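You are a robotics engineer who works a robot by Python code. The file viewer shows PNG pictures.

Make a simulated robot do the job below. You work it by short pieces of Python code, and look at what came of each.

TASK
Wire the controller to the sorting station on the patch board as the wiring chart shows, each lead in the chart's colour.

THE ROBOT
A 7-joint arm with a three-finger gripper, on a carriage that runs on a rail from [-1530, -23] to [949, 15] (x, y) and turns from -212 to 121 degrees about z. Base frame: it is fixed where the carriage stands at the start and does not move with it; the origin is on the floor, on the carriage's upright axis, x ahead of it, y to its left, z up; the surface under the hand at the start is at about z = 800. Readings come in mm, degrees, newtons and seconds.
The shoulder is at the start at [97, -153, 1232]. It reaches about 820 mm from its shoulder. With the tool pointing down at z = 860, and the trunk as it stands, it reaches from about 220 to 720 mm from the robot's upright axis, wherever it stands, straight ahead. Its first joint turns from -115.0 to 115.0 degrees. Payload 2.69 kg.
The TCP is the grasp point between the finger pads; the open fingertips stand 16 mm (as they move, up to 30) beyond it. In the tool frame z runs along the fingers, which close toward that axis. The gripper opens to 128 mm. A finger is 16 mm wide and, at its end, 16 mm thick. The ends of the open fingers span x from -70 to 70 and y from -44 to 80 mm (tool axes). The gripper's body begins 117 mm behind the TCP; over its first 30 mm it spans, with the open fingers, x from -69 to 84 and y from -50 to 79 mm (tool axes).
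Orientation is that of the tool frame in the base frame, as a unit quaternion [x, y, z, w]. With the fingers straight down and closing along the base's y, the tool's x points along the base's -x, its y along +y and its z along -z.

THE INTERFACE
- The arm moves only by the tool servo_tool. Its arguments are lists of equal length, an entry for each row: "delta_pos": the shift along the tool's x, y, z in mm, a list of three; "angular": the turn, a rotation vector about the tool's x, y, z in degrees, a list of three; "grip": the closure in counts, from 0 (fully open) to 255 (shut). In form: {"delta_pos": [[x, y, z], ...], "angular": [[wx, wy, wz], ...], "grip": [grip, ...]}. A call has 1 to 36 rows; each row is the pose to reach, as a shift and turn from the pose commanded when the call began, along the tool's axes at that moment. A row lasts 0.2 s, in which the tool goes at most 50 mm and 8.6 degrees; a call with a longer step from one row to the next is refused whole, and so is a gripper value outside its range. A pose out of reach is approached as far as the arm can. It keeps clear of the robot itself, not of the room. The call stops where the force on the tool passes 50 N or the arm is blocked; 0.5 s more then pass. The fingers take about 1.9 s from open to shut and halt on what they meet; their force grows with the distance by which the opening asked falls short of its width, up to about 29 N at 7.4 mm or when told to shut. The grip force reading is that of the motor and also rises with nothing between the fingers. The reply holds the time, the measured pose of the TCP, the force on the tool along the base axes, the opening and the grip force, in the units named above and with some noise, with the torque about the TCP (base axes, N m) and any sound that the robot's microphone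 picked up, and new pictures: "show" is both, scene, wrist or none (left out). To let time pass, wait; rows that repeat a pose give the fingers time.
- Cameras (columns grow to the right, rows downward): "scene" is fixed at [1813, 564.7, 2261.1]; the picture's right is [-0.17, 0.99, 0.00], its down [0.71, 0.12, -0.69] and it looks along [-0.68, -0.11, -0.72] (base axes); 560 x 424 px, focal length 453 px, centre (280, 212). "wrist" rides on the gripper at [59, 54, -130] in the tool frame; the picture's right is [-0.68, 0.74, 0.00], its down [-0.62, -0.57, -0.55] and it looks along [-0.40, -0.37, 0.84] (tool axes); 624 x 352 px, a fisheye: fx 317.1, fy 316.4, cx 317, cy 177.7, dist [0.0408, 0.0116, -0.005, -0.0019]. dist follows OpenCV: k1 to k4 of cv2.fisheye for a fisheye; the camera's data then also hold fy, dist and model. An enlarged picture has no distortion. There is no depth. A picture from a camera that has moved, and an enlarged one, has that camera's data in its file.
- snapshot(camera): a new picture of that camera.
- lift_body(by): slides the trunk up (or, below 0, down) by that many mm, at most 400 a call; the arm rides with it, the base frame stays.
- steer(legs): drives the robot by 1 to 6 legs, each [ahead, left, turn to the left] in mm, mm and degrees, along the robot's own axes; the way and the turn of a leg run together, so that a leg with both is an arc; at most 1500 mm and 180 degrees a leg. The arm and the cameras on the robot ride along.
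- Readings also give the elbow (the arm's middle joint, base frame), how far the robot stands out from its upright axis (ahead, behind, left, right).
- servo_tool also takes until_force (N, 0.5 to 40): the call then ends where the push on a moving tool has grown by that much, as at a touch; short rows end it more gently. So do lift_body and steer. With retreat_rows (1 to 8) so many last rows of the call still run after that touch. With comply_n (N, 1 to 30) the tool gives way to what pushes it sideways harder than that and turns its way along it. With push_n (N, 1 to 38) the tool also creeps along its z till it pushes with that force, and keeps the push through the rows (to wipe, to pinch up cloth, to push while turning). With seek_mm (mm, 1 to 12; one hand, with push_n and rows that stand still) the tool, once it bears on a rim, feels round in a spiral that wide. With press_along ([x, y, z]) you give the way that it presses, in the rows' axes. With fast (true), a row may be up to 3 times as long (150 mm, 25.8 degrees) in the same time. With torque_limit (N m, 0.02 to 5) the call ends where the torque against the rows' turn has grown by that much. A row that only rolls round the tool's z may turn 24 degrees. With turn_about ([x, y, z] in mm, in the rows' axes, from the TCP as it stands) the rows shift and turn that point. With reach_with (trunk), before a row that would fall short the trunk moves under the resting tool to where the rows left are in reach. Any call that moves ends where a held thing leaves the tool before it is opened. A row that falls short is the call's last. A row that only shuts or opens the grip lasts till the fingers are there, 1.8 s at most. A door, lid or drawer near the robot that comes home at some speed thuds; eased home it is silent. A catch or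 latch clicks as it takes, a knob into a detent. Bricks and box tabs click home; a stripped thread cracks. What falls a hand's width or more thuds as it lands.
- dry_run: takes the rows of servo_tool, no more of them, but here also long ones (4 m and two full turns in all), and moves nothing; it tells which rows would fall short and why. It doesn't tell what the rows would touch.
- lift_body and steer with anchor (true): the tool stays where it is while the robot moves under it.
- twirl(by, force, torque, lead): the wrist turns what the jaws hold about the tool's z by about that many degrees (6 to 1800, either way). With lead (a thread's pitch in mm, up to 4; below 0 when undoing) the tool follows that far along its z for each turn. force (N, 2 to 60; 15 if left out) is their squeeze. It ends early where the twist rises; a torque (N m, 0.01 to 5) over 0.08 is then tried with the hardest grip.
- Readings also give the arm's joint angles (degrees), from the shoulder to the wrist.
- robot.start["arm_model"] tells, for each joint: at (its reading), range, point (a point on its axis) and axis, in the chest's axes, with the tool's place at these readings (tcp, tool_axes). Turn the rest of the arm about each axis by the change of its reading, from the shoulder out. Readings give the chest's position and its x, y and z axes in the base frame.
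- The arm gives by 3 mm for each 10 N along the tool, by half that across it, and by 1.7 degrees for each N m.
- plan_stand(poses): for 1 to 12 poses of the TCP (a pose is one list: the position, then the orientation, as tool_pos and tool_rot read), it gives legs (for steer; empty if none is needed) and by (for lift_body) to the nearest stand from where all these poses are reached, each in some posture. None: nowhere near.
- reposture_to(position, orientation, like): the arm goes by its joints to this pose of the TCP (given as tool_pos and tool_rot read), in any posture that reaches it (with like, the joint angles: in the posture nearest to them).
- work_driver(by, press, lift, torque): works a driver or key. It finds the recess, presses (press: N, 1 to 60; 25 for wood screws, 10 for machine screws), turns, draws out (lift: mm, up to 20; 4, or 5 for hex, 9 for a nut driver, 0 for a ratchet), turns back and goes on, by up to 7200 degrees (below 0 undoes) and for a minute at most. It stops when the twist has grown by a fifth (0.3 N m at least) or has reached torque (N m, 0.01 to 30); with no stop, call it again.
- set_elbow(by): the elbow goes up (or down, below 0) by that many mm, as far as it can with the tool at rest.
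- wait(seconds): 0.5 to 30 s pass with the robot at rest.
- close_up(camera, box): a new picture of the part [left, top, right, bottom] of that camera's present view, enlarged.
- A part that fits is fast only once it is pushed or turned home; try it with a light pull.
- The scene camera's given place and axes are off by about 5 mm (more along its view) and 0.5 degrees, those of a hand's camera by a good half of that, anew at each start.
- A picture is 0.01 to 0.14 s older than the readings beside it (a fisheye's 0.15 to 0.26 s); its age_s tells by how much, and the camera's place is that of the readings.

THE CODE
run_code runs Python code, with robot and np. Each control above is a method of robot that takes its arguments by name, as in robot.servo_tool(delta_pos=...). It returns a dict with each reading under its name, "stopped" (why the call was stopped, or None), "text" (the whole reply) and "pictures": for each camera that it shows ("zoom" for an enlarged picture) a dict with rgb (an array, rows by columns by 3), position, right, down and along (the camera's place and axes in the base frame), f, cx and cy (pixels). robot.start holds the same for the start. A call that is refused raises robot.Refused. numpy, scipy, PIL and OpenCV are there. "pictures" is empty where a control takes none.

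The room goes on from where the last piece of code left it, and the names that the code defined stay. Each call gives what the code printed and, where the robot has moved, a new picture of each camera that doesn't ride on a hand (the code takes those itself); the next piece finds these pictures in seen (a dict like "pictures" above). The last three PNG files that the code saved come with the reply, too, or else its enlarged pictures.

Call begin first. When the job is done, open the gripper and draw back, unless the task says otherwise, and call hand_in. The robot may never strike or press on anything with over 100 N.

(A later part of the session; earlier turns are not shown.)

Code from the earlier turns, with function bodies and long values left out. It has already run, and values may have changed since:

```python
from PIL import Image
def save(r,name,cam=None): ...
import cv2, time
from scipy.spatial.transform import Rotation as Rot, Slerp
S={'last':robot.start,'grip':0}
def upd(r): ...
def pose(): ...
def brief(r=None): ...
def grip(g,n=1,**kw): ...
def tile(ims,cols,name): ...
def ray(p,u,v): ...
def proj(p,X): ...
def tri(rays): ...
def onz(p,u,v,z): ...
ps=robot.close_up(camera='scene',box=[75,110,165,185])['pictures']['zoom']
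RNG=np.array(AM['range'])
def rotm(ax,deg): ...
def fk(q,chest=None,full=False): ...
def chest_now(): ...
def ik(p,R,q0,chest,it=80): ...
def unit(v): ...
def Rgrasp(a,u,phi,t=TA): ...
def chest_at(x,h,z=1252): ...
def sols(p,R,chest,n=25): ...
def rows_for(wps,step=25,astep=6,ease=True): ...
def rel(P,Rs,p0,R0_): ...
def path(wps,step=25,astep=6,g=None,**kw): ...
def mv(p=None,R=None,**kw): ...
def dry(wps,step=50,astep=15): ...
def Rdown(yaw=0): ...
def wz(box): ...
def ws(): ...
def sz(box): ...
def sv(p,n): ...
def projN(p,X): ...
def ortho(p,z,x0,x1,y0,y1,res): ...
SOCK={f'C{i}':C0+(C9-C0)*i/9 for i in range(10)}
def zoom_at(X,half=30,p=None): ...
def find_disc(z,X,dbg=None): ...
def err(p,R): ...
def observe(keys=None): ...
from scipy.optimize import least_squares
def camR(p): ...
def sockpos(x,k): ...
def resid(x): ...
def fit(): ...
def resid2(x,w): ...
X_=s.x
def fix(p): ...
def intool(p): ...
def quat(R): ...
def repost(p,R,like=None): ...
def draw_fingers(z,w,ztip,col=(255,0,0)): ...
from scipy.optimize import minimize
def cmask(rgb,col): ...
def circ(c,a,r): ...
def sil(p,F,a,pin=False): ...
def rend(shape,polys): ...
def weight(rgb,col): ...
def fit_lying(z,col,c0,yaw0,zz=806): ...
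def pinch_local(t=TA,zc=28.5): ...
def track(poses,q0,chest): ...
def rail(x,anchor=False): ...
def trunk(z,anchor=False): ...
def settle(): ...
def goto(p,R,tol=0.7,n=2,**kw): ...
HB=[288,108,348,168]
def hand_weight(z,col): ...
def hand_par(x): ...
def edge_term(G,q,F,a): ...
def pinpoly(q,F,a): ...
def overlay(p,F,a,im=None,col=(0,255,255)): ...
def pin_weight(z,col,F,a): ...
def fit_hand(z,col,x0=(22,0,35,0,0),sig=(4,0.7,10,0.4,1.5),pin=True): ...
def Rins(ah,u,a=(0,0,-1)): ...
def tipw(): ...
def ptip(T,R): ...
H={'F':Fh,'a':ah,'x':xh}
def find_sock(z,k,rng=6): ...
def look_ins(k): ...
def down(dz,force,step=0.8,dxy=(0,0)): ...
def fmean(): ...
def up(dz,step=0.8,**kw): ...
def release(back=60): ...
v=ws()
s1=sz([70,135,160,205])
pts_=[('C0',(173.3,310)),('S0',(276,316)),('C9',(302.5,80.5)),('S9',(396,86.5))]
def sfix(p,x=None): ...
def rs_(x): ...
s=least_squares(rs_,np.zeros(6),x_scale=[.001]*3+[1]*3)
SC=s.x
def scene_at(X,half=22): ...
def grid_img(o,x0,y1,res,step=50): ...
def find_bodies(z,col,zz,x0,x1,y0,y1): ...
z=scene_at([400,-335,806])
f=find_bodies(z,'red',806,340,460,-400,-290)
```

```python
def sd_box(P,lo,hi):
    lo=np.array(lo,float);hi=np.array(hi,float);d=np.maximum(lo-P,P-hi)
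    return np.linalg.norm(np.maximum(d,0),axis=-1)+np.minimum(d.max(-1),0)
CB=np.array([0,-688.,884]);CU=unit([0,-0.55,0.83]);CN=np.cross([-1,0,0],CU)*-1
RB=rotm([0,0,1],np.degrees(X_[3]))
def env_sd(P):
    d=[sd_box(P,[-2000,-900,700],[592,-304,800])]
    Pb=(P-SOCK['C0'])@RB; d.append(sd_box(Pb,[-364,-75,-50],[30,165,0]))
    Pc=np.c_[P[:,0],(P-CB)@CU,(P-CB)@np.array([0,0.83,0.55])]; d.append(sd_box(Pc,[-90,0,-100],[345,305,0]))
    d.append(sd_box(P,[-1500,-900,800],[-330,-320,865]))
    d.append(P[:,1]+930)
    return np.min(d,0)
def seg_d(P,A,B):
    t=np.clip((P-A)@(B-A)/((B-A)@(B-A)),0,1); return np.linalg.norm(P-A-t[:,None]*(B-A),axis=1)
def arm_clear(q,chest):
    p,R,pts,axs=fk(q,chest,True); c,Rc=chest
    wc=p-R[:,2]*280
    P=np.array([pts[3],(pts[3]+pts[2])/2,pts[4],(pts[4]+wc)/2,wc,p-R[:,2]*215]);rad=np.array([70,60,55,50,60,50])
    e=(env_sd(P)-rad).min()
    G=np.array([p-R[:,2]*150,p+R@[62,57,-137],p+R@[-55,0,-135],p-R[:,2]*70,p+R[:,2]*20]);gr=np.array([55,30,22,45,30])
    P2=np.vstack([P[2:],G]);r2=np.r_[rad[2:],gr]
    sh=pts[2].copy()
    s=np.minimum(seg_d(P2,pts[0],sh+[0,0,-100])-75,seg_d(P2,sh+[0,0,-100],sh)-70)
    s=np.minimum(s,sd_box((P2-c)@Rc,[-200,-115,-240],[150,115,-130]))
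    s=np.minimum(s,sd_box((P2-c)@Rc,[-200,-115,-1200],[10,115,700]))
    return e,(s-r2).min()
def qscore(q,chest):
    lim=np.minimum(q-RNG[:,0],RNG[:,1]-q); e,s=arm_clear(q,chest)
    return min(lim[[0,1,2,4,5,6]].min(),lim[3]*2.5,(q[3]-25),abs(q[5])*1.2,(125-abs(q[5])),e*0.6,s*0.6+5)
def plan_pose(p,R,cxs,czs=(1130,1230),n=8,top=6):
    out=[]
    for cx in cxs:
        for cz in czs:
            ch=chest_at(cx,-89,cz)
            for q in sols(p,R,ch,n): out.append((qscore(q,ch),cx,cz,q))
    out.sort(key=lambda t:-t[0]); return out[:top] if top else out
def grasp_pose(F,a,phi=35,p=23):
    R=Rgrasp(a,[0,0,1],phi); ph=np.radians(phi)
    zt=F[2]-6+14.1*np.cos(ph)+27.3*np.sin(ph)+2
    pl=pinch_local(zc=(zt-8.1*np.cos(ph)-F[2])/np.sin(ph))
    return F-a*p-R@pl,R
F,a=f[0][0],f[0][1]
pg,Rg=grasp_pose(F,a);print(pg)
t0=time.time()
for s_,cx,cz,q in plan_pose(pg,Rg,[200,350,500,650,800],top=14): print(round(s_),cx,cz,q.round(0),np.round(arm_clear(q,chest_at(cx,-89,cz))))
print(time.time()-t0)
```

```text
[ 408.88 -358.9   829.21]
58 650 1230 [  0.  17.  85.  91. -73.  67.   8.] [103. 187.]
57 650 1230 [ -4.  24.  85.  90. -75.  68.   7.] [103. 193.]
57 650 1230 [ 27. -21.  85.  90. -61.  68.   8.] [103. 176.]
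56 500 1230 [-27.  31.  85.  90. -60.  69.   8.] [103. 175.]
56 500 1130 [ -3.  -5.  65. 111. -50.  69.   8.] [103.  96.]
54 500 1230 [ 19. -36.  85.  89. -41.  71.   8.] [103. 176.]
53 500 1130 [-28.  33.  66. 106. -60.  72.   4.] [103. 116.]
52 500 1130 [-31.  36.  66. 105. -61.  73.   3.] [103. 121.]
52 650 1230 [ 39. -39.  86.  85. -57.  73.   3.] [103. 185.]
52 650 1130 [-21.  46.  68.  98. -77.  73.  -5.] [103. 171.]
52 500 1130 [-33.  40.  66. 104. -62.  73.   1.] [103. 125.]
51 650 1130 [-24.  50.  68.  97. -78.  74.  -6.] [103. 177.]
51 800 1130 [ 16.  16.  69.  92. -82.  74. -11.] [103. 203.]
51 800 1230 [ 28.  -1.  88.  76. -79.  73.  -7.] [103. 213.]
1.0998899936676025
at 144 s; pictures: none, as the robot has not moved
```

```python
def slerp(R0_,R1,s): return R0_@Rot.from_rotvec(Rot.from_matrix(R0_.T@R1).as_rotvec()*s).as_matrix()
def check(wps,verbose=False):
    P,Rs=rows_for(wps,40,12);ch=chest_now();tr=track(list(zip(P,Rs)),S['last']['joint angles'],ch)
    cl=np.array([arm_clear(q,ch) for q,e in tr]);Q=np.array([q for q,e in tr])
    t=dry(wps,60,20)
    print('dry:',t[:400],'| own: err',round(max(e for q,e in tr),1),'clear',cl.min(0).round(0),'min|j6|',np.abs(Q[:,5]).min().round(0),'end',Q[-1].round(0))
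    return t.startswith('every row')
def tipc(c,R): return (np.array(c,float)-R@pinch_local(),R)
def pinchw():
    p,R=pose();return p+R@pinch_local()
def look_pose(F,a,phi=35,back=35,upz=20):
    pg,Rg=grasp_pose(F,a,phi); return pg+[0,0,upz]-a*back,Rg
def travel_wps(p,R,zs=980):
    p0,R0_=pose();c0=pinchw();c1=p+R@pinch_local()
    a0=np.r_[c0[:2],max(c0[2],zs)];a1=np.r_[c1[:2],max(c1[2],zs)]
    w=[tipc(a0,R0_)]
    for s in (0.25,0.5,0.75,1): w.append(tipc(a0+(a1-a0)*s,slerp(R0_,R,s)))
    return w+[(p,R)]
def look_lying(col,F,a,zz=806):
    settle(); v=ws(); c=F-a*13; u_,v_=proj(fix(v),c); h=55
    u_=np.clip(u_,h,624-h);v_=np.clip(v_,h,352-h)
    z=fix(wz([u_-h,v_-h,u_+h,v_+h]))
    F2,a2,x,q=fit_lying(z,col,c[:2],np.degrees(np.arctan2(a[1],a[0])),zz)
    print('lying',x,'q',round(q,2),'moved',(F2-F).round(1))
    return F2,a2,q,overlay(z,F2,a2)
pl_,Rl=look_pose(F,a)
wps=travel_wps(pl_,Rl,950)
if check(wps):
    path(wps,step=25,astep=7,g=210); brief()
    F,a,q,im=look_lying('red',F,a); tile([im,ws()['rgb']],2,'a.png')
```

```text
dry: every row is in reach | own: err 0.2 clear [123.  92.] min|j6| 61.0 end [ 20. -41.  70.  93. -41.  85.  -1.]
t 149.3 pos [433.3, -387.0, 850.2] rot [0.567, 0.682, 0.078, -0.456] F [0.7, -0.3, -0.8] w 22.7 gf 0.1 J [19.9, -40.1, 68.8, 93.4, -41.6, 85.7, -1.0] stop None
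lying [ 390.38 -337.32  132.08] q 0.76 moved [ 0.1 -0.7  0. ]
at 150 s; pictures: scene, a.png
```

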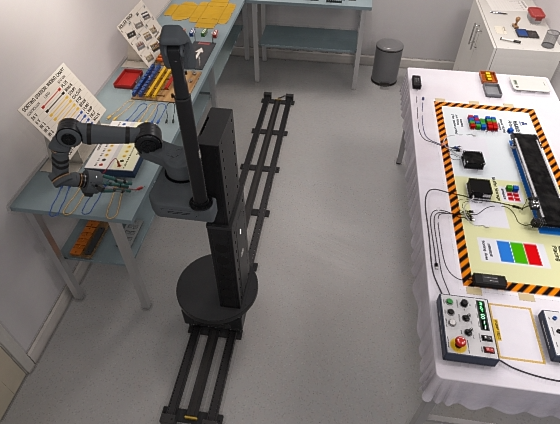

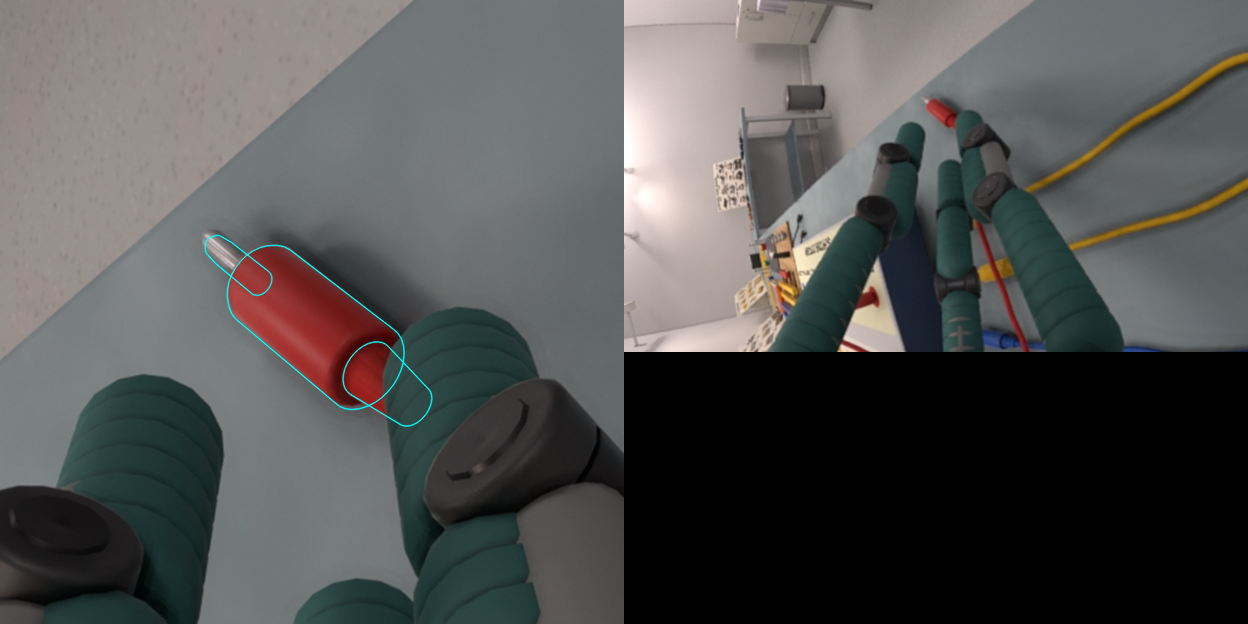

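```python
def heard(r): return [l for l in r['text'].split('\n') if 'heard' in l]
def vdown(dz,force,step=0.8,dxy=(0,0)):
    p,R=pose(); n=max(1,int(np.ceil(dz/step)))
    d=[list(map(float,R.T@np.array([dxy[0],dxy[1],-dz*(k+1)/n]))) for k in range(n)]
    return upd(robot.servo_tool(delta_pos=d,angular=[[0,0,0]]*n,grip=[S['grip']]*n,until_force=force))
def refit_close(col,F,a,zz):
    settle(); z0=wz([278,95,368,185]); z=fix(z0); W=hand_weight(z0,col)
    yaw=np.degrees(np.arctan2(a[1],a[0]));c=F-a*13
    def par(x):
        a_=np.array([np.cos(np.radians(x[2])),np.sin(np.radians(x[2])),0]); return np.array([x[0],x[1],zz])+a_*13,a_
    x0=np.r_[c[:2],yaw]
    def cost(x): return -(rend(W.shape,sil(z,*par(x)))*W).sum()+100*(x[2]-yaw)**2
    s=minimize(cost,x0,method='Nelder-Mead',options=dict(initial_simplex=np.vstack([x0,x0+np.diag([2,2,2])]),xatol=0.05,fatol=1))
    F2,a2=par(s.x); m=rend(W.shape,sil(z,F2,a2)); q=(m*W).sum()/max((m*np.abs(W)).sum(),1)
    return F2,a2,q,z,overlay(z,F2,a2)
def pick(col,F,a,phi=35,pp=23,lift=25):
    zz=F[2]; pg,Rg=grasp_pose(F,a,phi,pp)
    r=path([(pg+[0,0,18],Rg)],step=10,g=210)
    r=mv(pg+[0,0,8],Rg,step=4,until_force=5)
    if r['stopped']: return None
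    F2,a2,q,z,im0=refit_close(col,F,a,zz)
    pg2,_=grasp_pose(F2,a,phi,pp); d=pg2-z['tcp']; print('close refit q',round(q,2),'d',d.round(1))
    if q<0.6 or np.linalg.norm(d[:2])>5: Image.fromarray(im0).save('a.png'); print('bad refit'); return None
    p,R=pose(); mv(p+[d[0],d[1],-2],Rg,step=3)
    r=vdown(9,4,0.8); print('touch1',round(pose()[0][2]-pg[2],1),bool(r['stopped']))
    r=grip(219,1); print('w',r['grip_width'],r['grip_force'])
    r=vdown(3,4,0.5); print('touch2',round(pose()[0][2]-pg[2],1),bool(r['stopped']))
    if pose()[0][2]-pg[2]>3: print('too high'); Image.fromarray(wz([278,95,368,185])['rgb']).save('a.png'); return None
    r=grip(255,2); print('closed w',r['grip_width'],r['grip_force'],r['wrist_force'])
    p,R=pose(); r=mv(p+[0,0,lift],R,step=6); settle(); print('lifted w',S['last']['grip_width'])
    z=wz(HB);Fh,ah,xh,q,im=fit_hand(z,col,x0=(pp-1,-0.5,phi,0,0));H.update(F=Fh,a=ah,x=xh,col=col);print('hand',xh,round(q,2))
    tile([im0,im],2,'a.png'); return True
pick('red',F,a)
```

```text
close refit q 0.95 d [-1.8  0.4 -7.8]
touch1 1.1 True
w 17.7 0.0
touch2 0.9 True
closed w 15.5 28.8 [0.7, -0.1, 0.8]
lifted w 15.5
hand [21.99 -0.99 38.23 -0.02  1.86] 0.94
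at 160 s; pictures: scene, a.png
```

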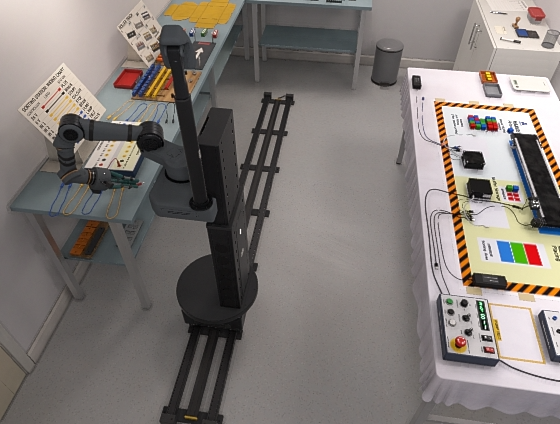

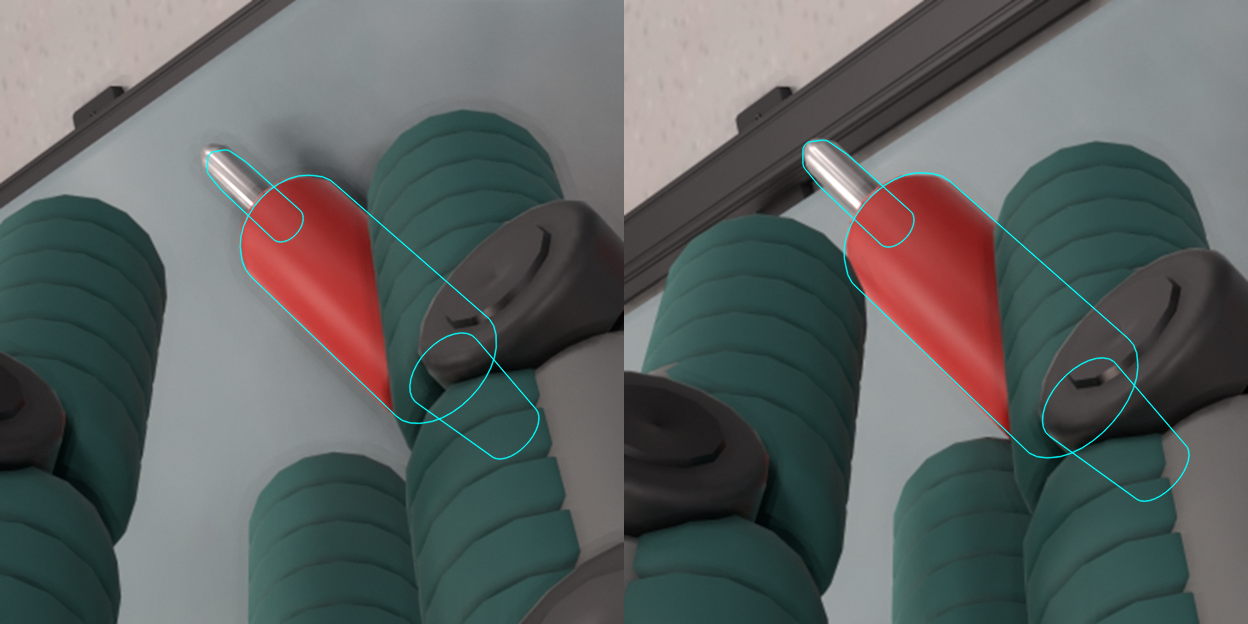

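```python
LP=14.3
z=wz(HB);Fh,ah,xh,q,im=fit_hand(z,'red',x0=(22,-0.5,35,0,0),sig=(4,0.7,4,0.4,1.2));H.update(F=Fh,a=ah,x=xh);print(xh,q)
def carry_wps(k,u,vias,zs=925):
    p,R=pose();Ri=Rins(H['a'],u);T0=tipw();H['R']=Ri
    pts=[np.r_[T0[:2],max(T0[2],zs-40)]]+[np.array(v,float) for v in vias]+[np.r_[SOCK[k][:2],zs]]
    L=np.r_[0,np.cumsum([np.linalg.norm(b-a_) for a_,b in zip(pts,pts[1:])])];w=[ptip(pts[0],R)]
    for s in np.linspace(0,1,9)[1:]:
        T=np.array([np.interp(s*L[-1],L,[q[i] for q in pts]) for i in range(3)]);w.append(ptip(T,slerp(R,Ri,s)))
    return w+[ptip(SOCK[k]+[0,0,8],Ri)]
def align(k,h=2.5,n=3):
    ims=[]
    for i in range(n):
        d,q,im=look_ins(k);ims.append(im)
        if q<0.12: print('poor socket view');break
        if np.linalg.norm(d[:2])<0.7 and d[2]<h+2: break
        if i<n-1: p,R=pose(); mv(p-d+[0,0,h],H['R'],step=4)
    H['d']=d
    return ims[-1]
wps=carry_wps('C0',[-1,0,0],[[390,-480,920]])
if check(wps):
    path(wps,step=18,astep=5); brief()
    im=align('C0'); tile([im,scene_at(SOCK['C0']+[30,50,0],36)['rgb']],2,'a.png')
```

```text
[22.34 -0.82 36.6   0.11  0.61] 0.9414997
dry: every row is in reach | own: err 0.2 clear [154. 107.] min|j6| 66.0 end [  53.  -20.   63.   64.    5.   91. -133.]
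t 166.8 pos [281.0, -554.3, 914.6] rot [0.248, 0.915, 0.075, 0.31] F [0.2, 0.3, 0.0] w 15.5 gf 28.8 J [53.0, -19.3, 62.6, 64.9, 5.1, 91.0, -134.0] stop None
C0 tip-sock [-1.25  1.28  9.1 ] q 0.5 sock dev [1.2 0.1 0. ] cam-read [ 0.4  0.4 -1. ] axis [ 0.01 -0.01 -1.  ]
C0 tip-sock [-0.15 -0.13  2.08] q 0.44 sock dev [-0.6 -0.2  0. ] cam-read [-0.  -0.4 -0.7] axis [-0.01 -0.   -1.  ]
at 169 s; pictures: scene, a.png
```

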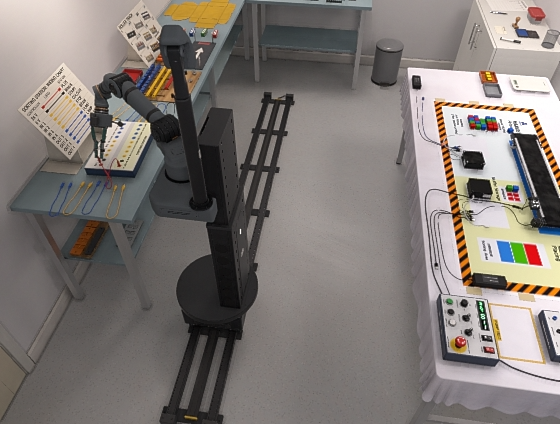

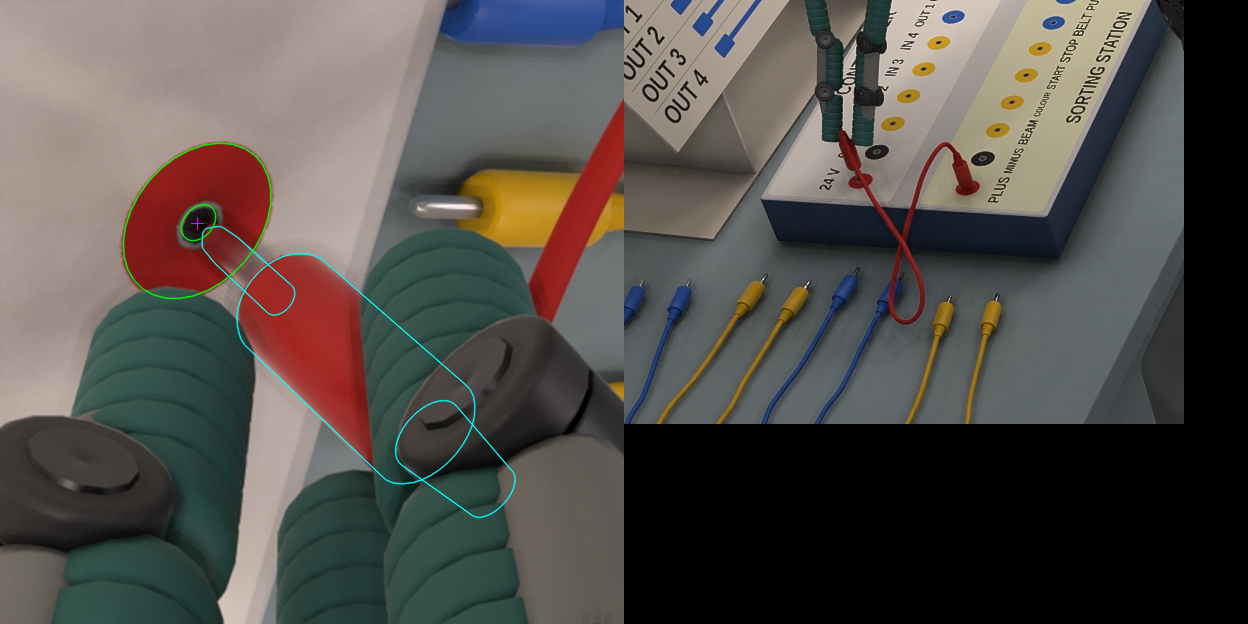

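```python
def depth(): return tipw()[2]-849.6
def enter(k,tries=3):
    d=H['d']
    for i in range(tries):
        r=vdown(max(depth()+5,2),5,0.7,dxy=(-d[0],-d[1]) if np.linalg.norm(d[:2])>0.4 else (0,0))
        print('enter depth',round(depth(),1),'F',r['wrist_force'],'stop' if r['stopped'] else 'free',heard(r))
        if depth()<-3.2: return True
        d,q,im=look_ins(k); Image.fromarray(im).save('a.png')
        if np.linalg.norm(d[:2])>3.5 or q<0.12: return False
        if np.linalg.norm(d[:2])>1.3: up(1.5)
    return False
def push_home(k,fmax=21):
    snap=False
    for i in range(7):
        f=np.array(S['last']['wrist_force'])
        r=vdown(3.5 if i<3 else 2,max(min(fmax-f[2],14),2),0.7); f=fmean(); h=heard(r)+heard(S['last'])
        print(' push depth',round(depth(),1),'F',f.round(1),h)
        if any('snap' in t for t in h): snap=True
        if snap or f[2]>fmax-2 or np.linalg.norm(f[:2])>9: break
    if snap:
        if f[2]<13:
            r=vdown((16-f[2])/2.6,10,0.7); f=fmean(); print(' seat depth',round(depth(),1),'F',f.round(1),heard(r))
        up(max((f[2]-2)/2.6,0.5)); f=fmean(); print(' eased',round(depth(),1),f.round(1))
    return snap
def plug_in(k):
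    if not enter(k): print('NOT ENTERED'); return False
    ok=push_home(k)
    d,q,im=look_ins(k); Image.fromarray(im).save('a.png')
    if not ok: print('NO SNAP')
    return ok
if plug_in('C0'):
    im=np.array(Image.open('a.png')); release(70); settle(); brief()
    tile([im,scene_at(SOCK['C0']+[30,50,0],36)['rgb']],2,'a.png')
```

```text
enter depth -0.3 F [0.2, 0.4, 0.8] stop []
C0 tip-sock [ 0.28 -0.2  -0.33] q 0.42 sock dev [ 0.5 -0.5  0. ] cam-read [-0.6 -0.2 -0.1] axis [-0.01 -0.   -1.  ]
enter depth -2.9 F [-1.9, 0.6, 2.9] free []
C0 tip-sock [-0.42  0.49 -2.18] q 0.34 sock dev [ 1.4 -0.1  0. ] cam-read [ 0.8 -0.7  0.7] axis [-0. -0. -1.]
enter depth -2.5 F [-0.3, 0.3, 3.9] free []
C0 tip-sock [-0.03  0.5  -2.8 ] q 0.33 sock dev [1.2 0.5 0. ] cam-read [ 0.2 -0.1 -0.1] axis [-0. -0. -1.]
NOT ENTERED
at 175 s; pictures: scene, a.png
```

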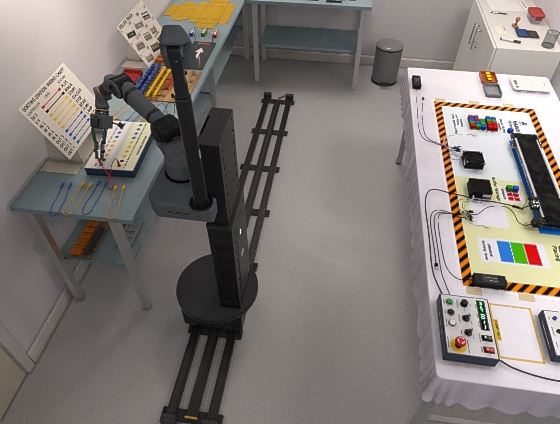

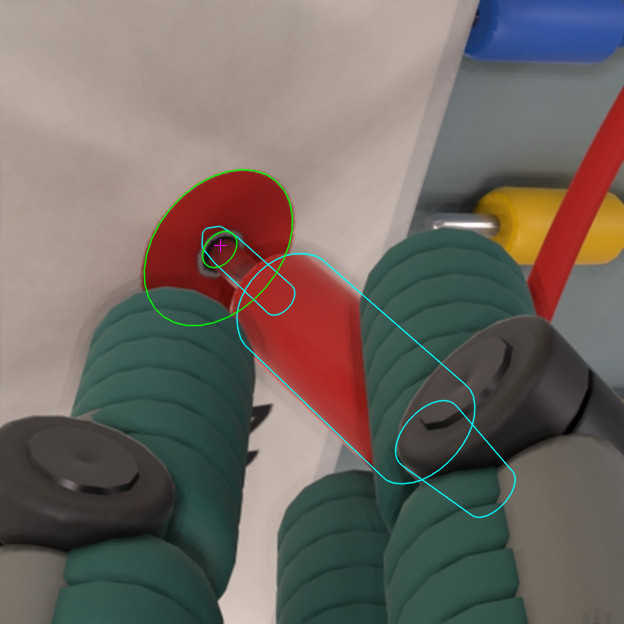

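```python
r=vdown(4,7,0.7); print(depth(),fmean(),r['stopped'])
if depth()<-4.5:
    ok=push_home('C0')
d,q,im=look_ins('C0'); Image.fromarray(im).save('a.png')
```

```text
-6.8851461832127825 [-0.81  0.12  7.84] None
 push depth -8.0 F [-1.8  0.9 11.1] []
 push depth -12.2 F [-2.5  1.5  9.8] ['heard: snap']
 seat depth -12.6 F [-2.7  1.9 15.5] []
 eased -12.6 [-0.8 -0.1  2.5]
C0 tip-sock [  0.58   0.26 -12.3 ] q 0.29 sock dev [ 1.4 -0.5  0. ] cam-read [0.6 0.3 0.3] axis [-0. -0. -1.]
at 184 s; pictures: scene, a.png
```

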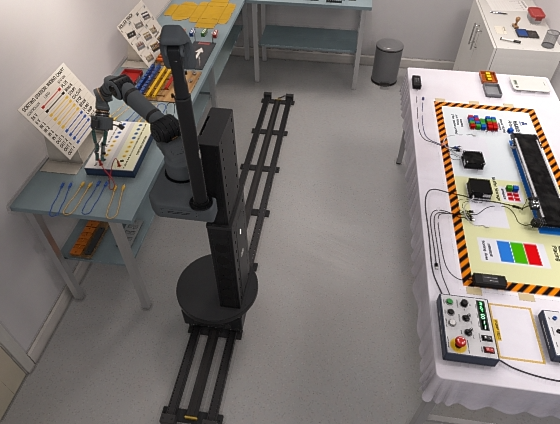

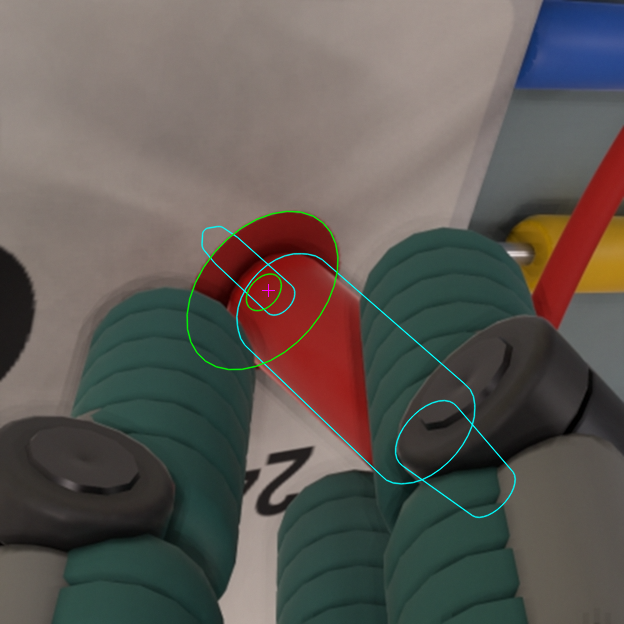

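```python
release(70); settle(); brief()
p,R=pose(); mv(p+[-30,30,60],R); settle()
tile([ws()['rgb'],scene_at(SOCK['C0']+[60,50,-20],42)['rgb']],2,'a.png')
```

```text
open F [-0.6, 0.2, -0.7] 20.2
t 188.6 pos [242.5, -555.4, 957.6] rot [0.246, 0.917, 0.075, 0.304] F [-0.3, 0.1, 0.0] w 25.2 gf 0.0 J [51.6, -14.1, 63.0, 51.8, -5.3, 107.5, -137.7] stop None
at 190 s; pictures: scene, a.png
```

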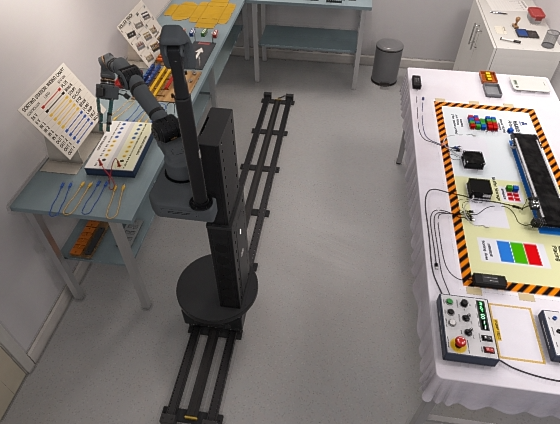

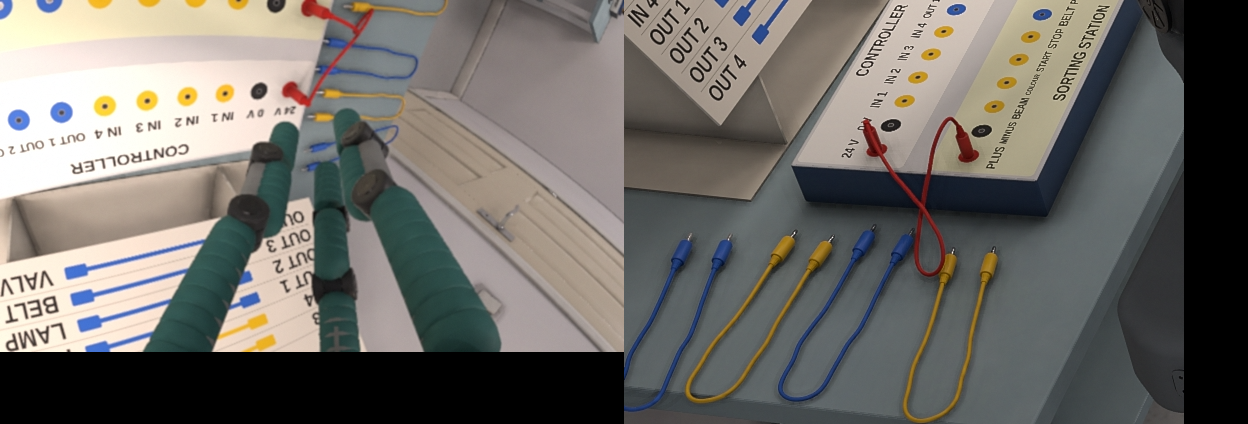

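```python
wps=[([300,-520,1020],Rdown(0))]
if check(wps): path(wps); brief()
rail(0); brief()
wps=[([-190,-540,1040],Rdown(-45))]
if check(wps): path(wps); brief()
settle(); v=fix(ws())
o=grid_img(ortho(v,806,-480,40,-800,-280,0.7),-480,-280,0.7)
Image.fromarray(o).save('a.png'); sv(v,'b.png')
```

```text
dry: every row is in reach | own: err 0.1 clear [262. 210.] min|j6| 69.0 end [  51.  -38.   26.   95.  -19.   69. -121.]
t 192.3 pos [301.1, -518.7, 1017.1] rot [-0.001, 1.0, -0.002, -0.001] F [-0.1, 0.9, 0.2] w 25.2 gf 0.1 J [51.2, -39.2, 26.0, 96.5, -18.4, 67.2, -119.7] stop None
t 195.2 pos [-192.0, -525.1, 1017.2] rot [0.007, 1.0, 0.0, 0.001] F [0.2, -0.3, -0.8] w 25.2 gf 0.0 J [51.2, -39.0, 26.2, 96.1, -18.3, 67.6, -120.1] stop None
dry: every row is in reach | own: err 0.2 clear [292. 202.] min|j6| 70.0 end [ 46. -32.  26.  91. -21.  75. -79.]
t 197.2 pos [-191.2, -539.9, 1040.0] rot [0.383, 0.924, -0.002, 0.001] F [1.1, -0.5, -0.1] w 25.2 gf 0.0 J [45.0, -31.5, 25.3, 91.6, -20.5, 74.2, -79.4] stop None
at 198 s; pictures: scene, a.png, b.png
```

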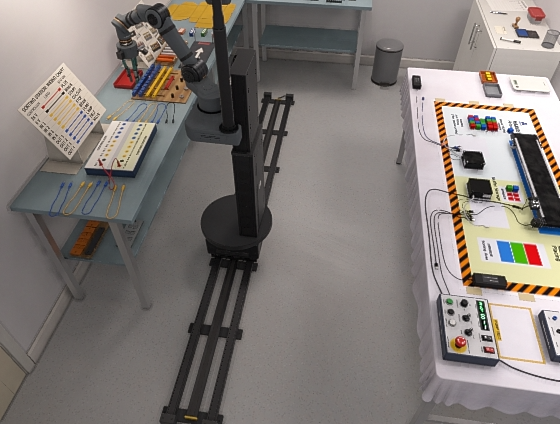

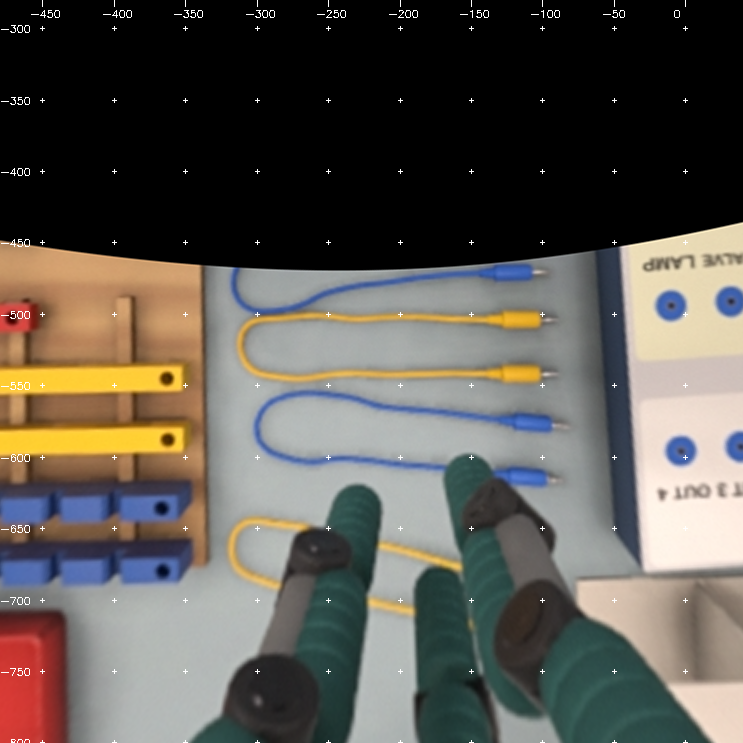

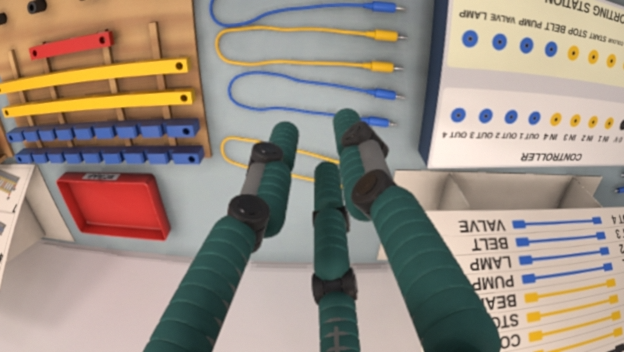

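```python
PL={}
z=fix(wz([330,0,450,140]))
PL['-blue']=find_bodies(z,'blue',806,-160,-70,-640,-450);PL['-yellow']=find_bodies(z,'yellow',806,-160,-70,-560,-480)
wps=[([-150,-400,1040],Rdown(-45))]
if check(wps): path(wps); brief()
settle(); v=fix(ws())
o=grid_img(ortho(v,806,-400,40,-560,-280,0.7),-400,-280,0.7)
z=zoom_at([-120,-390,806],55,v)
Image.fromarray(o).save('a.png'); sv(z,'b.png')
PL['black']=find_bodies(fix(z),'black',806,-170,-70,-420,-320)
c=sfix(sz([10,55,110,165]))
E1=np.array([-1.,0,0])
xs=np.arange(360,-100,-0.7);ss=np.arange(320,-20,-0.7)
Xg=CB+xs[None,:,None]*np.array([1.,0,0])+ss[:,None,None]*CU
uv=projN(c,Xg).astype(np.float32);Image.fromarray(cv2.remap(c['rgb'],uv[...,0],uv[...,1],cv2.INTER_CUBIC)).save('c.png')
```

```text
blue centre,yaw [-121.41 -470.62    1.21] q 0.87 0.68
blue centre,yaw [-107.87 -575.68  353.77] q 0.86 0.68
blue centre,yaw [-111.34 -613.46  353.26] q 0.8 0.64
yellow centre,yaw [-115.96 -503.24  360.2 ] q 0.89 0.7
yellow centre,yaw [-116.05 -541.2   360.05] q 0.89 0.7
dry: every row is in reach | own: err 0.0 clear [318.  66.] min|j6| 61.0 end [ 51. -43.   1. 127. -16.  61. -70.]
t 199.4 pos [-151.7, -399.8, 1041.5] rot [0.386, 0.923, 0.001, -0.002] F [0.8, 0.0, 0.1] w 25.2 gf 0.1 J [50.7, -42.0, 0.6, 127.1, -16.7, 61.3, -69.9] stop None
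at 200 s; pictures: scene, a.png, b.png, c.png
```

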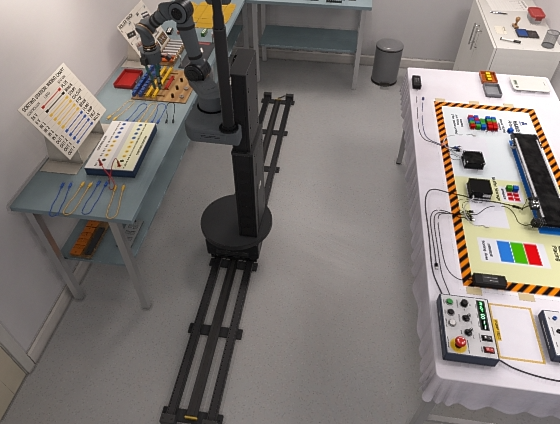

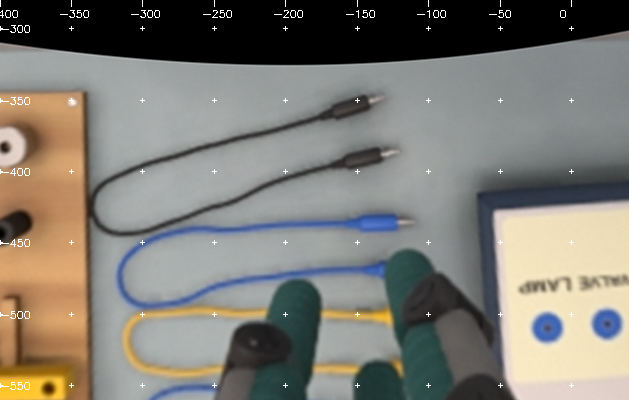

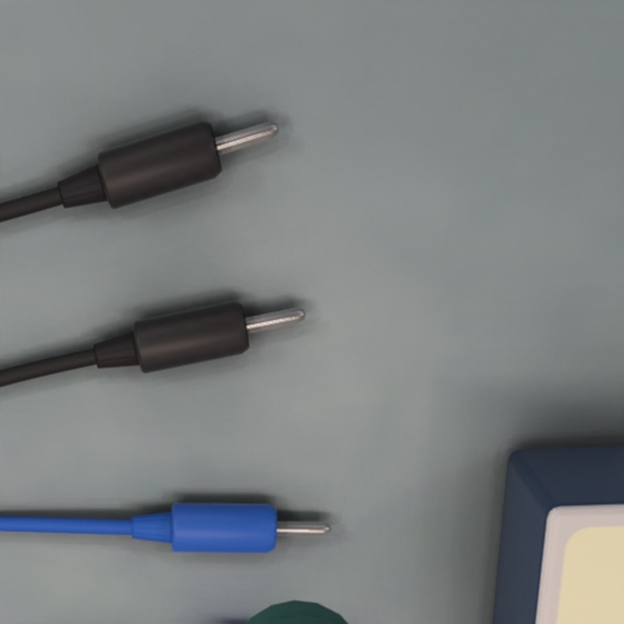

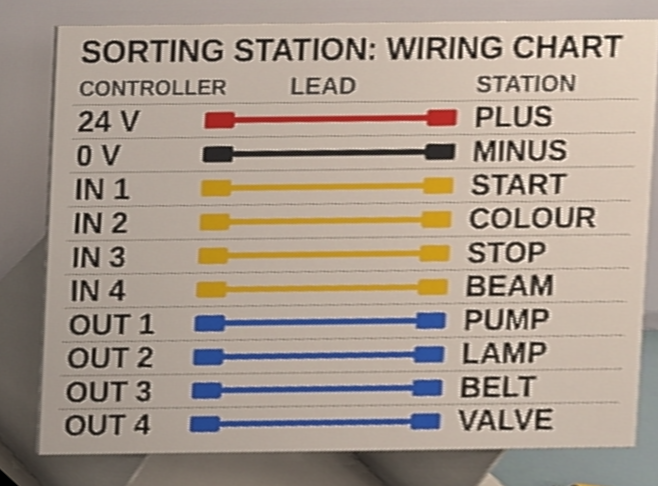

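```python
def cmask(rgb,col):
    b=cv2.GaussianBlur(rgb,(0,0),0.8)
    hsv=cv2.cvtColor(b,cv2.COLOR_RGB2HSV).astype(int);H_,Sa,V=hsv[...,0],hsv[...,1],hsv[...,2]
    if col=='red': m=((H_<8)|(H_>170))&(Sa>110)&(V>40)
    if col=='yellow': m=(H_>14)&(H_<30)&(Sa>140)&(V>50)
    if col=='blue': m=(H_>102)&(H_<122)&(Sa>115)&(V>45)
    if col=='black':
        b2=cv2.GaussianBlur(rgb,(0,0),1.5).astype(int); m=(V<108)&(Sa<100)&((b2[...,0]-b2[...,1]>=2)|(V<45))
    if col=='green': m=(H_>70)&(H_<98)&(Sa>70)
    return m
PL['black']=find_bodies(fix(z),'black',806,-180,-100,-420,-320)
Image.fromarray((cmask(z['rgb'],'black')*255).astype(np.uint8)).resize((312,312)).save('a.png')
F,a=max(PL['black'],key=lambda f:f[0][1])[:2]
pg,Rg=grasp_pose(F,a);print(pg)
for s_,cx,cz,q in plan_pose(pg,Rg,[-400,-300,-200,-100,0],top=12): print(round(s_),cx,cz,q.round(0),np.round(arm_clear(q,chest_at(cx,-89,cz))))
Ri=Rins(H['a'],[0,1,0]);pi_,_=ptip(SOCK['S1'],Ri)
for s_,cx,cz,q in plan_pose(pi_,Ri,[-100,0,100,200,400,500,600],top=16): print(round(s_),cx,cz,q.round(0),np.round(arm_clear(q,chest_at(cx,-89,cz))))
```

```text
black centre,yaw [-154.04 -355.13   16.48] q 0.76 0.61
black centre,yaw [-145.36 -390.87   12.01] q 0.76 0.62
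[-181.87 -363.36  829.21]
23 0 1230 [ 64. -21.  89.  72.   3.  85.  16.] [ 38. 215.]
23 -200 1230 [ -38.   90.   88.   75. -137.  -84. -119.] [ 38. 199.]
23 0 1130 [  27.   30.   71.   87. -138.  -91. -116.] [ 38. 174.]
23 0 1230 [  52.   -4.   88.   75. -133.  -83. -118.] [ 38. 213.]
23 0 1130 [ 73. -34.  71.  85.   3.  89.  17.] [ 38. 196.]
23 -100 1230 [ 51. -16.  84.  96.  22.  64.  12.] [ 38. 194.]
23 -200 1230 [-31.  83.  87.  82.  -2.  78.  13.] [ 38. 200.]
23 -400 1230 [ 37. -57.  84. 113.  87.  68.  -9.] [ 38. 154.]
23 -200 1130 [ 75. -65.  65. 111.  44.  67.  16.] [ 38. 182.]
23 -200 1130 [  56.  -39.   64.  122. -102.  -61. -140.] [ 38. 141.]
23 -300 1230 [  69.  -76.   84.  100.  -78.  -64. -138.] [ 38. 189.]
23 -100 1230 [ 76. -50.  86.  85.  25.  72.  18.] [ 38. 206.]
50 -100 1230 [-28. -46.  56. 122.  89. -42.  37.] [190. 165.]
50 600 1230 [ 10.  68.  57. 118. -73. -41.  49.] [190. 182.]
49 600 1230 [  4.  75.  58. 113. -78. -41.  55.] [190. 188.]
49 0 1230 [  9. -86.  56. 123.  91. -42.  39.] [190. 140.]
48 -100 1130 [-30. -43.  36. 128. 109. -41.  12.] [190. 164.]
44 0 1130 [  7. -84.  35. 130. 111. -42.  14.] [190. 159.]
40 0 1130 [ 18. -95.  38. 121. 118. -44.   6.] [190. 176.]
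37 600 1130 [ -18.   98.   47.   99. -108.  -50.   96.] [190. 205.]
37 600 1130 [ 27.  46.  34. 132. -79. -40.  62.] [190. 137.]
36 0 1230 [ -4. -71.  55. 133.  80. -45.  53.] [190. 124.]
35 -100 1130 [ -5. -75.  42. 111. 129. -48.  -2.] [190. 191.]
27 500 1230 [ -33.  108.   58.  112.   84.   40. -145.] [190. 122.]
27 -100 1230 [  29. -108.   70.   74.  -70.   53.  140.] [190. 194.]
25 0 1230 [-12. -62.  55. 137.  74. -48.  60.] [190. 105.]
23 600 1130 [ -34.  112.   53.   84.   38.   54. -100.] [190. 216.]
23 200 1230 [  57. -112.   55.  138.   59.  -53.   59.] [190.  75.]
at 200 s; pictures: a.png
```

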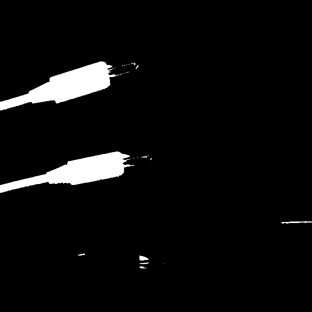

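```python
def rollto(R0_,R1,s,sign=1):
    rv=Rot.from_matrix(R0_.T@R1).as_rotvec();ang=np.linalg.norm(rv)
    if ang>2.0 and rv[2]*sign<0: rv=rv/ang*(ang-2*np.pi)
    return R0_@Rot.from_rotvec(rv*s).as_matrix()
def interp(p0,R0_,wps,step=40,astep=12):
    out=[];pp,RR=p0,R0_
    for p,R in wps:
        rv=Rot.from_matrix(RR.T@R).as_rotvec();n=max(1,int(np.ceil(max(np.linalg.norm(p-pp)/step,np.degrees(np.linalg.norm(rv))/astep))))
        out+=[(pp+(p-pp)*k/n,RR@Rot.from_rotvec(rv*k/n).as_matrix()) for k in range(1,n+1)];pp,RR=p,R
    return out
def sim(q,cx,cz,steps,verbose=False):
    worst=1e9
    for st in steps:
        ch=chest_at(cx,-89,cz)
        if st[0]=='rail': cx=st[1]; continue
        if st[0]=='trunk': cz=st[1]; continue
        p,R=fk(q,ch);tr=track(interp(p,R,st[1]),q,ch);q=tr[-1][0]
        sc=min(qscore(t[0],ch) if t[1]<2 else -t[1] for t in tr);worst=min(worst,sc)
        if verbose: print('  ',cx,cz,q.round(0),round(sc),np.min([arm_clear(t[0],ch) for t in tr],0).round(0))
    return worst,q
def flow(pg,Rg,k,u,cx0,cz0,off,lay=230,ylane=-345):
    Ri=Rins(H['a'],u);Rx=Rins(H['a'],[-1,0,0]);T0=pg+Rg@(H['F']+H['a']*LP);K=SOCK[k]
    dz=1360-cz0;T1=np.r_[T0[0],T0[1],1230-dz];T2=np.r_[T0[0]-40,ylane,1150]
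    st=[('p',[ptip(T1,Rg)]),('trunk',1360)]
    T1=T1+[0,0,dz]
    st.append(('p',[ptip(T1+(T2-T1)*s,rollto(Rg,Rx,s)) for s in(.25,.5,.75,1)]))
    xl=K[0]+lay; cx1=cx0+xl-T2[0]
    st+=[('rail',cx1),('trunk',1250),('p',[ptip([xl-80,ylane,1000],Rx)]),('rail',K[0]+off),('p',[ptip([K[0]+20,ylane-40,900],slerp(Rx,Ri,0.5)),ptip(K,Ri)])]
    return st
pg,Rg=grasp_pose(F,a)
for cx0 in (-400,-100,0,100):
  for cz0 in (1130,):
    ch=chest_at(cx0,-89,cz0)
    for q in [q for q in sols(pg,Rg,ch,12) if q[5]<0][:3]:
        print(cx0,cz0,q.round(0)); sim(q,cx0,cz0,flow(pg,Rg,'S1',[-1,0,0],cx0,cz0,cx0-pg[0]),True)
```

```text
-400 1130 [  78. -102.   67.  101.  -73.  -63. -118.]
   -400 1130 [ 73. -97.  32. 112. -88. -67. -89.] 33 [ 76. 185.]
   -400 1360 [ 43. -84.  12. 146. -71. -30.  74.] 2 [434.  90.]
   261.5895921844449 1250 [ 60. -83.  23. 146. -70. -38.  58.] 2 [331.  84.]
   44.80513095274094 1250 [ 49. -73.  61. 112. -62. -40.  50.] 13 [177.  97.]
-400 1130 [  60.  -84.   64.  115.  -64.  -64. -132.]
   -400 1130 [ 54. -78.  26. 127. -84. -65. -99.] 44 [ 76. 166.]
   -400 1360 [ 43. -84.  12. 146. -71. -30.  74.] 2 [434.  90.]
   261.5895921844449 1250 [ 60. -83.  23. 146. -70. -38.  58.] 2 [331.  84.]
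   44.80513095274094 1250 [ 49. -73.  61. 112. -62. -40.  50.] 13 [177.  97.]
-400 1130 [  98. -119.   71.   84.  -83.  -66. -103.]
   -400 1130 [  95. -117.   41.   94.  -93.  -73.  -77.] 13 [ 76. 185.]
   -400 1360 [ 55. -96.  17. 138. -79. -30.  82.] 10 [434.  90.]
   261.5895921844449 1250 [ 70. -93.  25. 139. -76. -38.  65.] 20 [331.  90.]
   44.80513095274094 1250 [ 57. -82.  63. 105. -69. -38.  58.] 31 [177.  97.]
-100 1130 [ -43.  102.   84.   49. -123. -126.  -95.]
   -100 1130 [ -36.   96.   52.   70. -109. -145.  -79.] -20 [ 76. 132.]
   -100 1360 [ -32.  100.   35.  103. -138.  -92.   73.] -17 [434. 114.]
   561.5895921844449 1250 [ -20.   91.   47.   88. -139.  -95.   73.] 25 [331. 136.]
   344.8051309527409 1250 [ -25.   78.   71.   77. -134.  -76.   72.] 24 [177. 143.]
-100 1130 [  30.   16.   65.  112. -134.  -68. -130.]
   -100 1130 [  30.   15.   29.  119. -125. -100. -104.] 25 [76. 57.]
   -100 1360 [  29.   25.   15.  141. -136.  -67.   65.] 9 [434.  23.]
   561.5895921844449 1250 [  35.   24.   30.  127. -139.  -67.   62.] 25 [331.  52.]
   344.8051309527409 1250 [  22.   18.   62.  109. -123.  -50.   53.] 27 [177.  84.]
-100 1130 [  11.   43.   66.  105. -140.  -75. -125.]
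   -100 1130 [  14.   39.   32.  113. -128. -106. -104.] 19 [76. 44.]
   -100 1360 [  15.   46.   18.  136. -140.  -71.   64.] 20 [434.  27.]
   561.5895921844449 1250 [  22.   43.   33.  121. -142.  -72.   63.] 22 [331.  60.]
   344.8051309527409 1250 [  10.   35.   63.  105. -128.  -53.   56.] 23 [177. 101.]
0 1130 [  69.  -29.   71.   87. -126.  -88. -111.]
   0 1130 [  66.  -25.   40.   96. -116. -115.  -90.] 10 [ 76. 130.]
   0 1360 [  59.   -8.   24.  124. -133.  -75.   73.] 12 [434. 100.]
   661.5895921844449 1250 [  61.   -5.   39.  106. -135.  -80.   73.] 29 [331. 122.]
   444.8051309527409 1250 [  50.   -9.   67.   90. -128.  -62.   68.] 29 [177. 142.]
0 1130 [  63.  -20.   70.   90. -128.  -87. -114.]
   0 1130 [  60.  -16.   39.   98. -117. -114.  -92.] 11 [ 76. 117.]
   0 1360 [  53.   -1.   24.  124. -134.  -75.   72.] 12 [434.  93.]
   661.5895921844449 1250 [  57.    1.   39.  106. -136.  -80.   72.] 28 [331. 117.]
   444.8051309527409 1250 [  46.   -3.   67.   91. -128.  -63.   67.] 28 [177. 141.]
100 1130 [  33.   28.   84.   50. -125. -125.  -97.]
   100 1130 [  40.   20.   55.   65. -104. -151.  -73.] -26 [ 76. 141.]
   100 1360 [  35.   34.   39.   94. -136.  -98.   76.] -24 [434. 135.]
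   761.5895921844449 1250 [  45.   24.   56.   69. -131. -109.   83.] 16 [331. 178.]
   544.8051309527409 1250 [  37.   17.   79.   57. -131.  -90.   82.] 24 [177. 219.]
100 1130 [  34.   27.   83.   51. -126. -124.  -97.]
   100 1130 [  40.   19.   54.   65. -104. -150.  -74.] -25 [ 76. 141.]
   100 1360 [  36.   33.   39.   94. -136.  -98.   76.] -23 [434. 134.]
   761.5895921844449 1250 [  45.   23.   55.   69. -131. -109.   83.] 16 [331. 178.]
   544.8051309527409 1250 [  37.   17.   79.   57. -131.  -90.   82.] 24 [177. 218.]
100 1130 [  83.  -37.   87.   42. -111. -127.  -83.]
   100 1130 [  77.  -30.   57.   60.  -96. -149.  -63.] -24 [ 76. 182.]
   100 1360 [  73.  -19.   37.   98. -131.  -91.   83.] -21 [434. 177.]
   761.5895921844449 1250 [  71.  -12.   54.   73. -129. -103.   87.] 22 [331. 196.]
   544.8051309527409 1250 [  60.  -13.   78.   58. -128.  -87.   85.] 31 [177. 215.]
at 200 s; pictures: none, as the robot has not moved
```

```python
def jcheck(q0,q1):
    ch=chest_now();out=[]
    for s in np.linspace(0,1,15):
        q=np.array(q0)+(np.array(q1)-q0)*s;p,R=fk(q,ch);G=np.array([p+R[:,2]*20,p-R[:,2]*70,p-R[:,2]*150,p+R@[62,57,-137]])
        out.append([(env_sd(G)-[30,45,55,30]).min(),(G[:,2]-[30,45,55,30]).min(),*arm_clear(q,ch)])
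    return np.min(out,0).round(0)
def repose(p,R,like,zmin=None):
    q,e=ik(np.array(p,float),R,like,chest_now());c=jcheck(S['last']['joint angles'],q);print('repose',q.round(0),round(e,1),'clear(env,zmin,arm,self)',c)
    if e>1 or c[0]<50 or c[2]<30 or (zmin and c[1]<zmin): print('not done'); return False
    r=repost(p,R,q); brief(); return not r['stopped']
rail(-60)
pl_,Rl=look_pose(F,a)
if repose(pl_+[0,0,150],Rl,[55,-15,40,105,-120,-100,-100]):
    if check([(pl_,Rl)]):
        mv(pl_,Rl,g=210); brief(); print(S['last']['chest position'])
        F,a,q,im=look_lying('black',F,a); tile([im,ws()['rgb']],2,'a.png')
```

```text
repose [  55.  -15.   43.  103. -122. -102. -101.] 0.0 clear(env,zmin,arm,self) [134. 955. 208.  65.]
t 205.5 pos [-215.5, -373.0, 999.4] rot [0.882, -0.107, 0.422, -0.181] F [0.0, -0.6, 1.6] w 25.2 gf 0.0 J [58.1, -18.7, 43.2, 102.9, -121.1, -101.6, -100.0] stop None
dry: every row is in reach | own: err 0.0 clear [ 58. 143.] min|j6| 82.0 end [  59.  -20.   69.   94. -127.  -82. -116.]
t 207.3 pos [-213.4, -373.6, 850.0] rot [0.879, -0.103, 0.428, -0.184] F [0.2, -0.2, 0.8] w 22.4 gf 0.0 J [58.8, -19.9, 68.8, 94.0, -126.4, -83.0, -116.0] stop None
[-60.6, 0.0, 1150.2]
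lying [-153.81 -356.91   18.24] q 0.6 moved [ 0.1 -1.4  0. ]
at 208 s; pictures: scene, a.png
```

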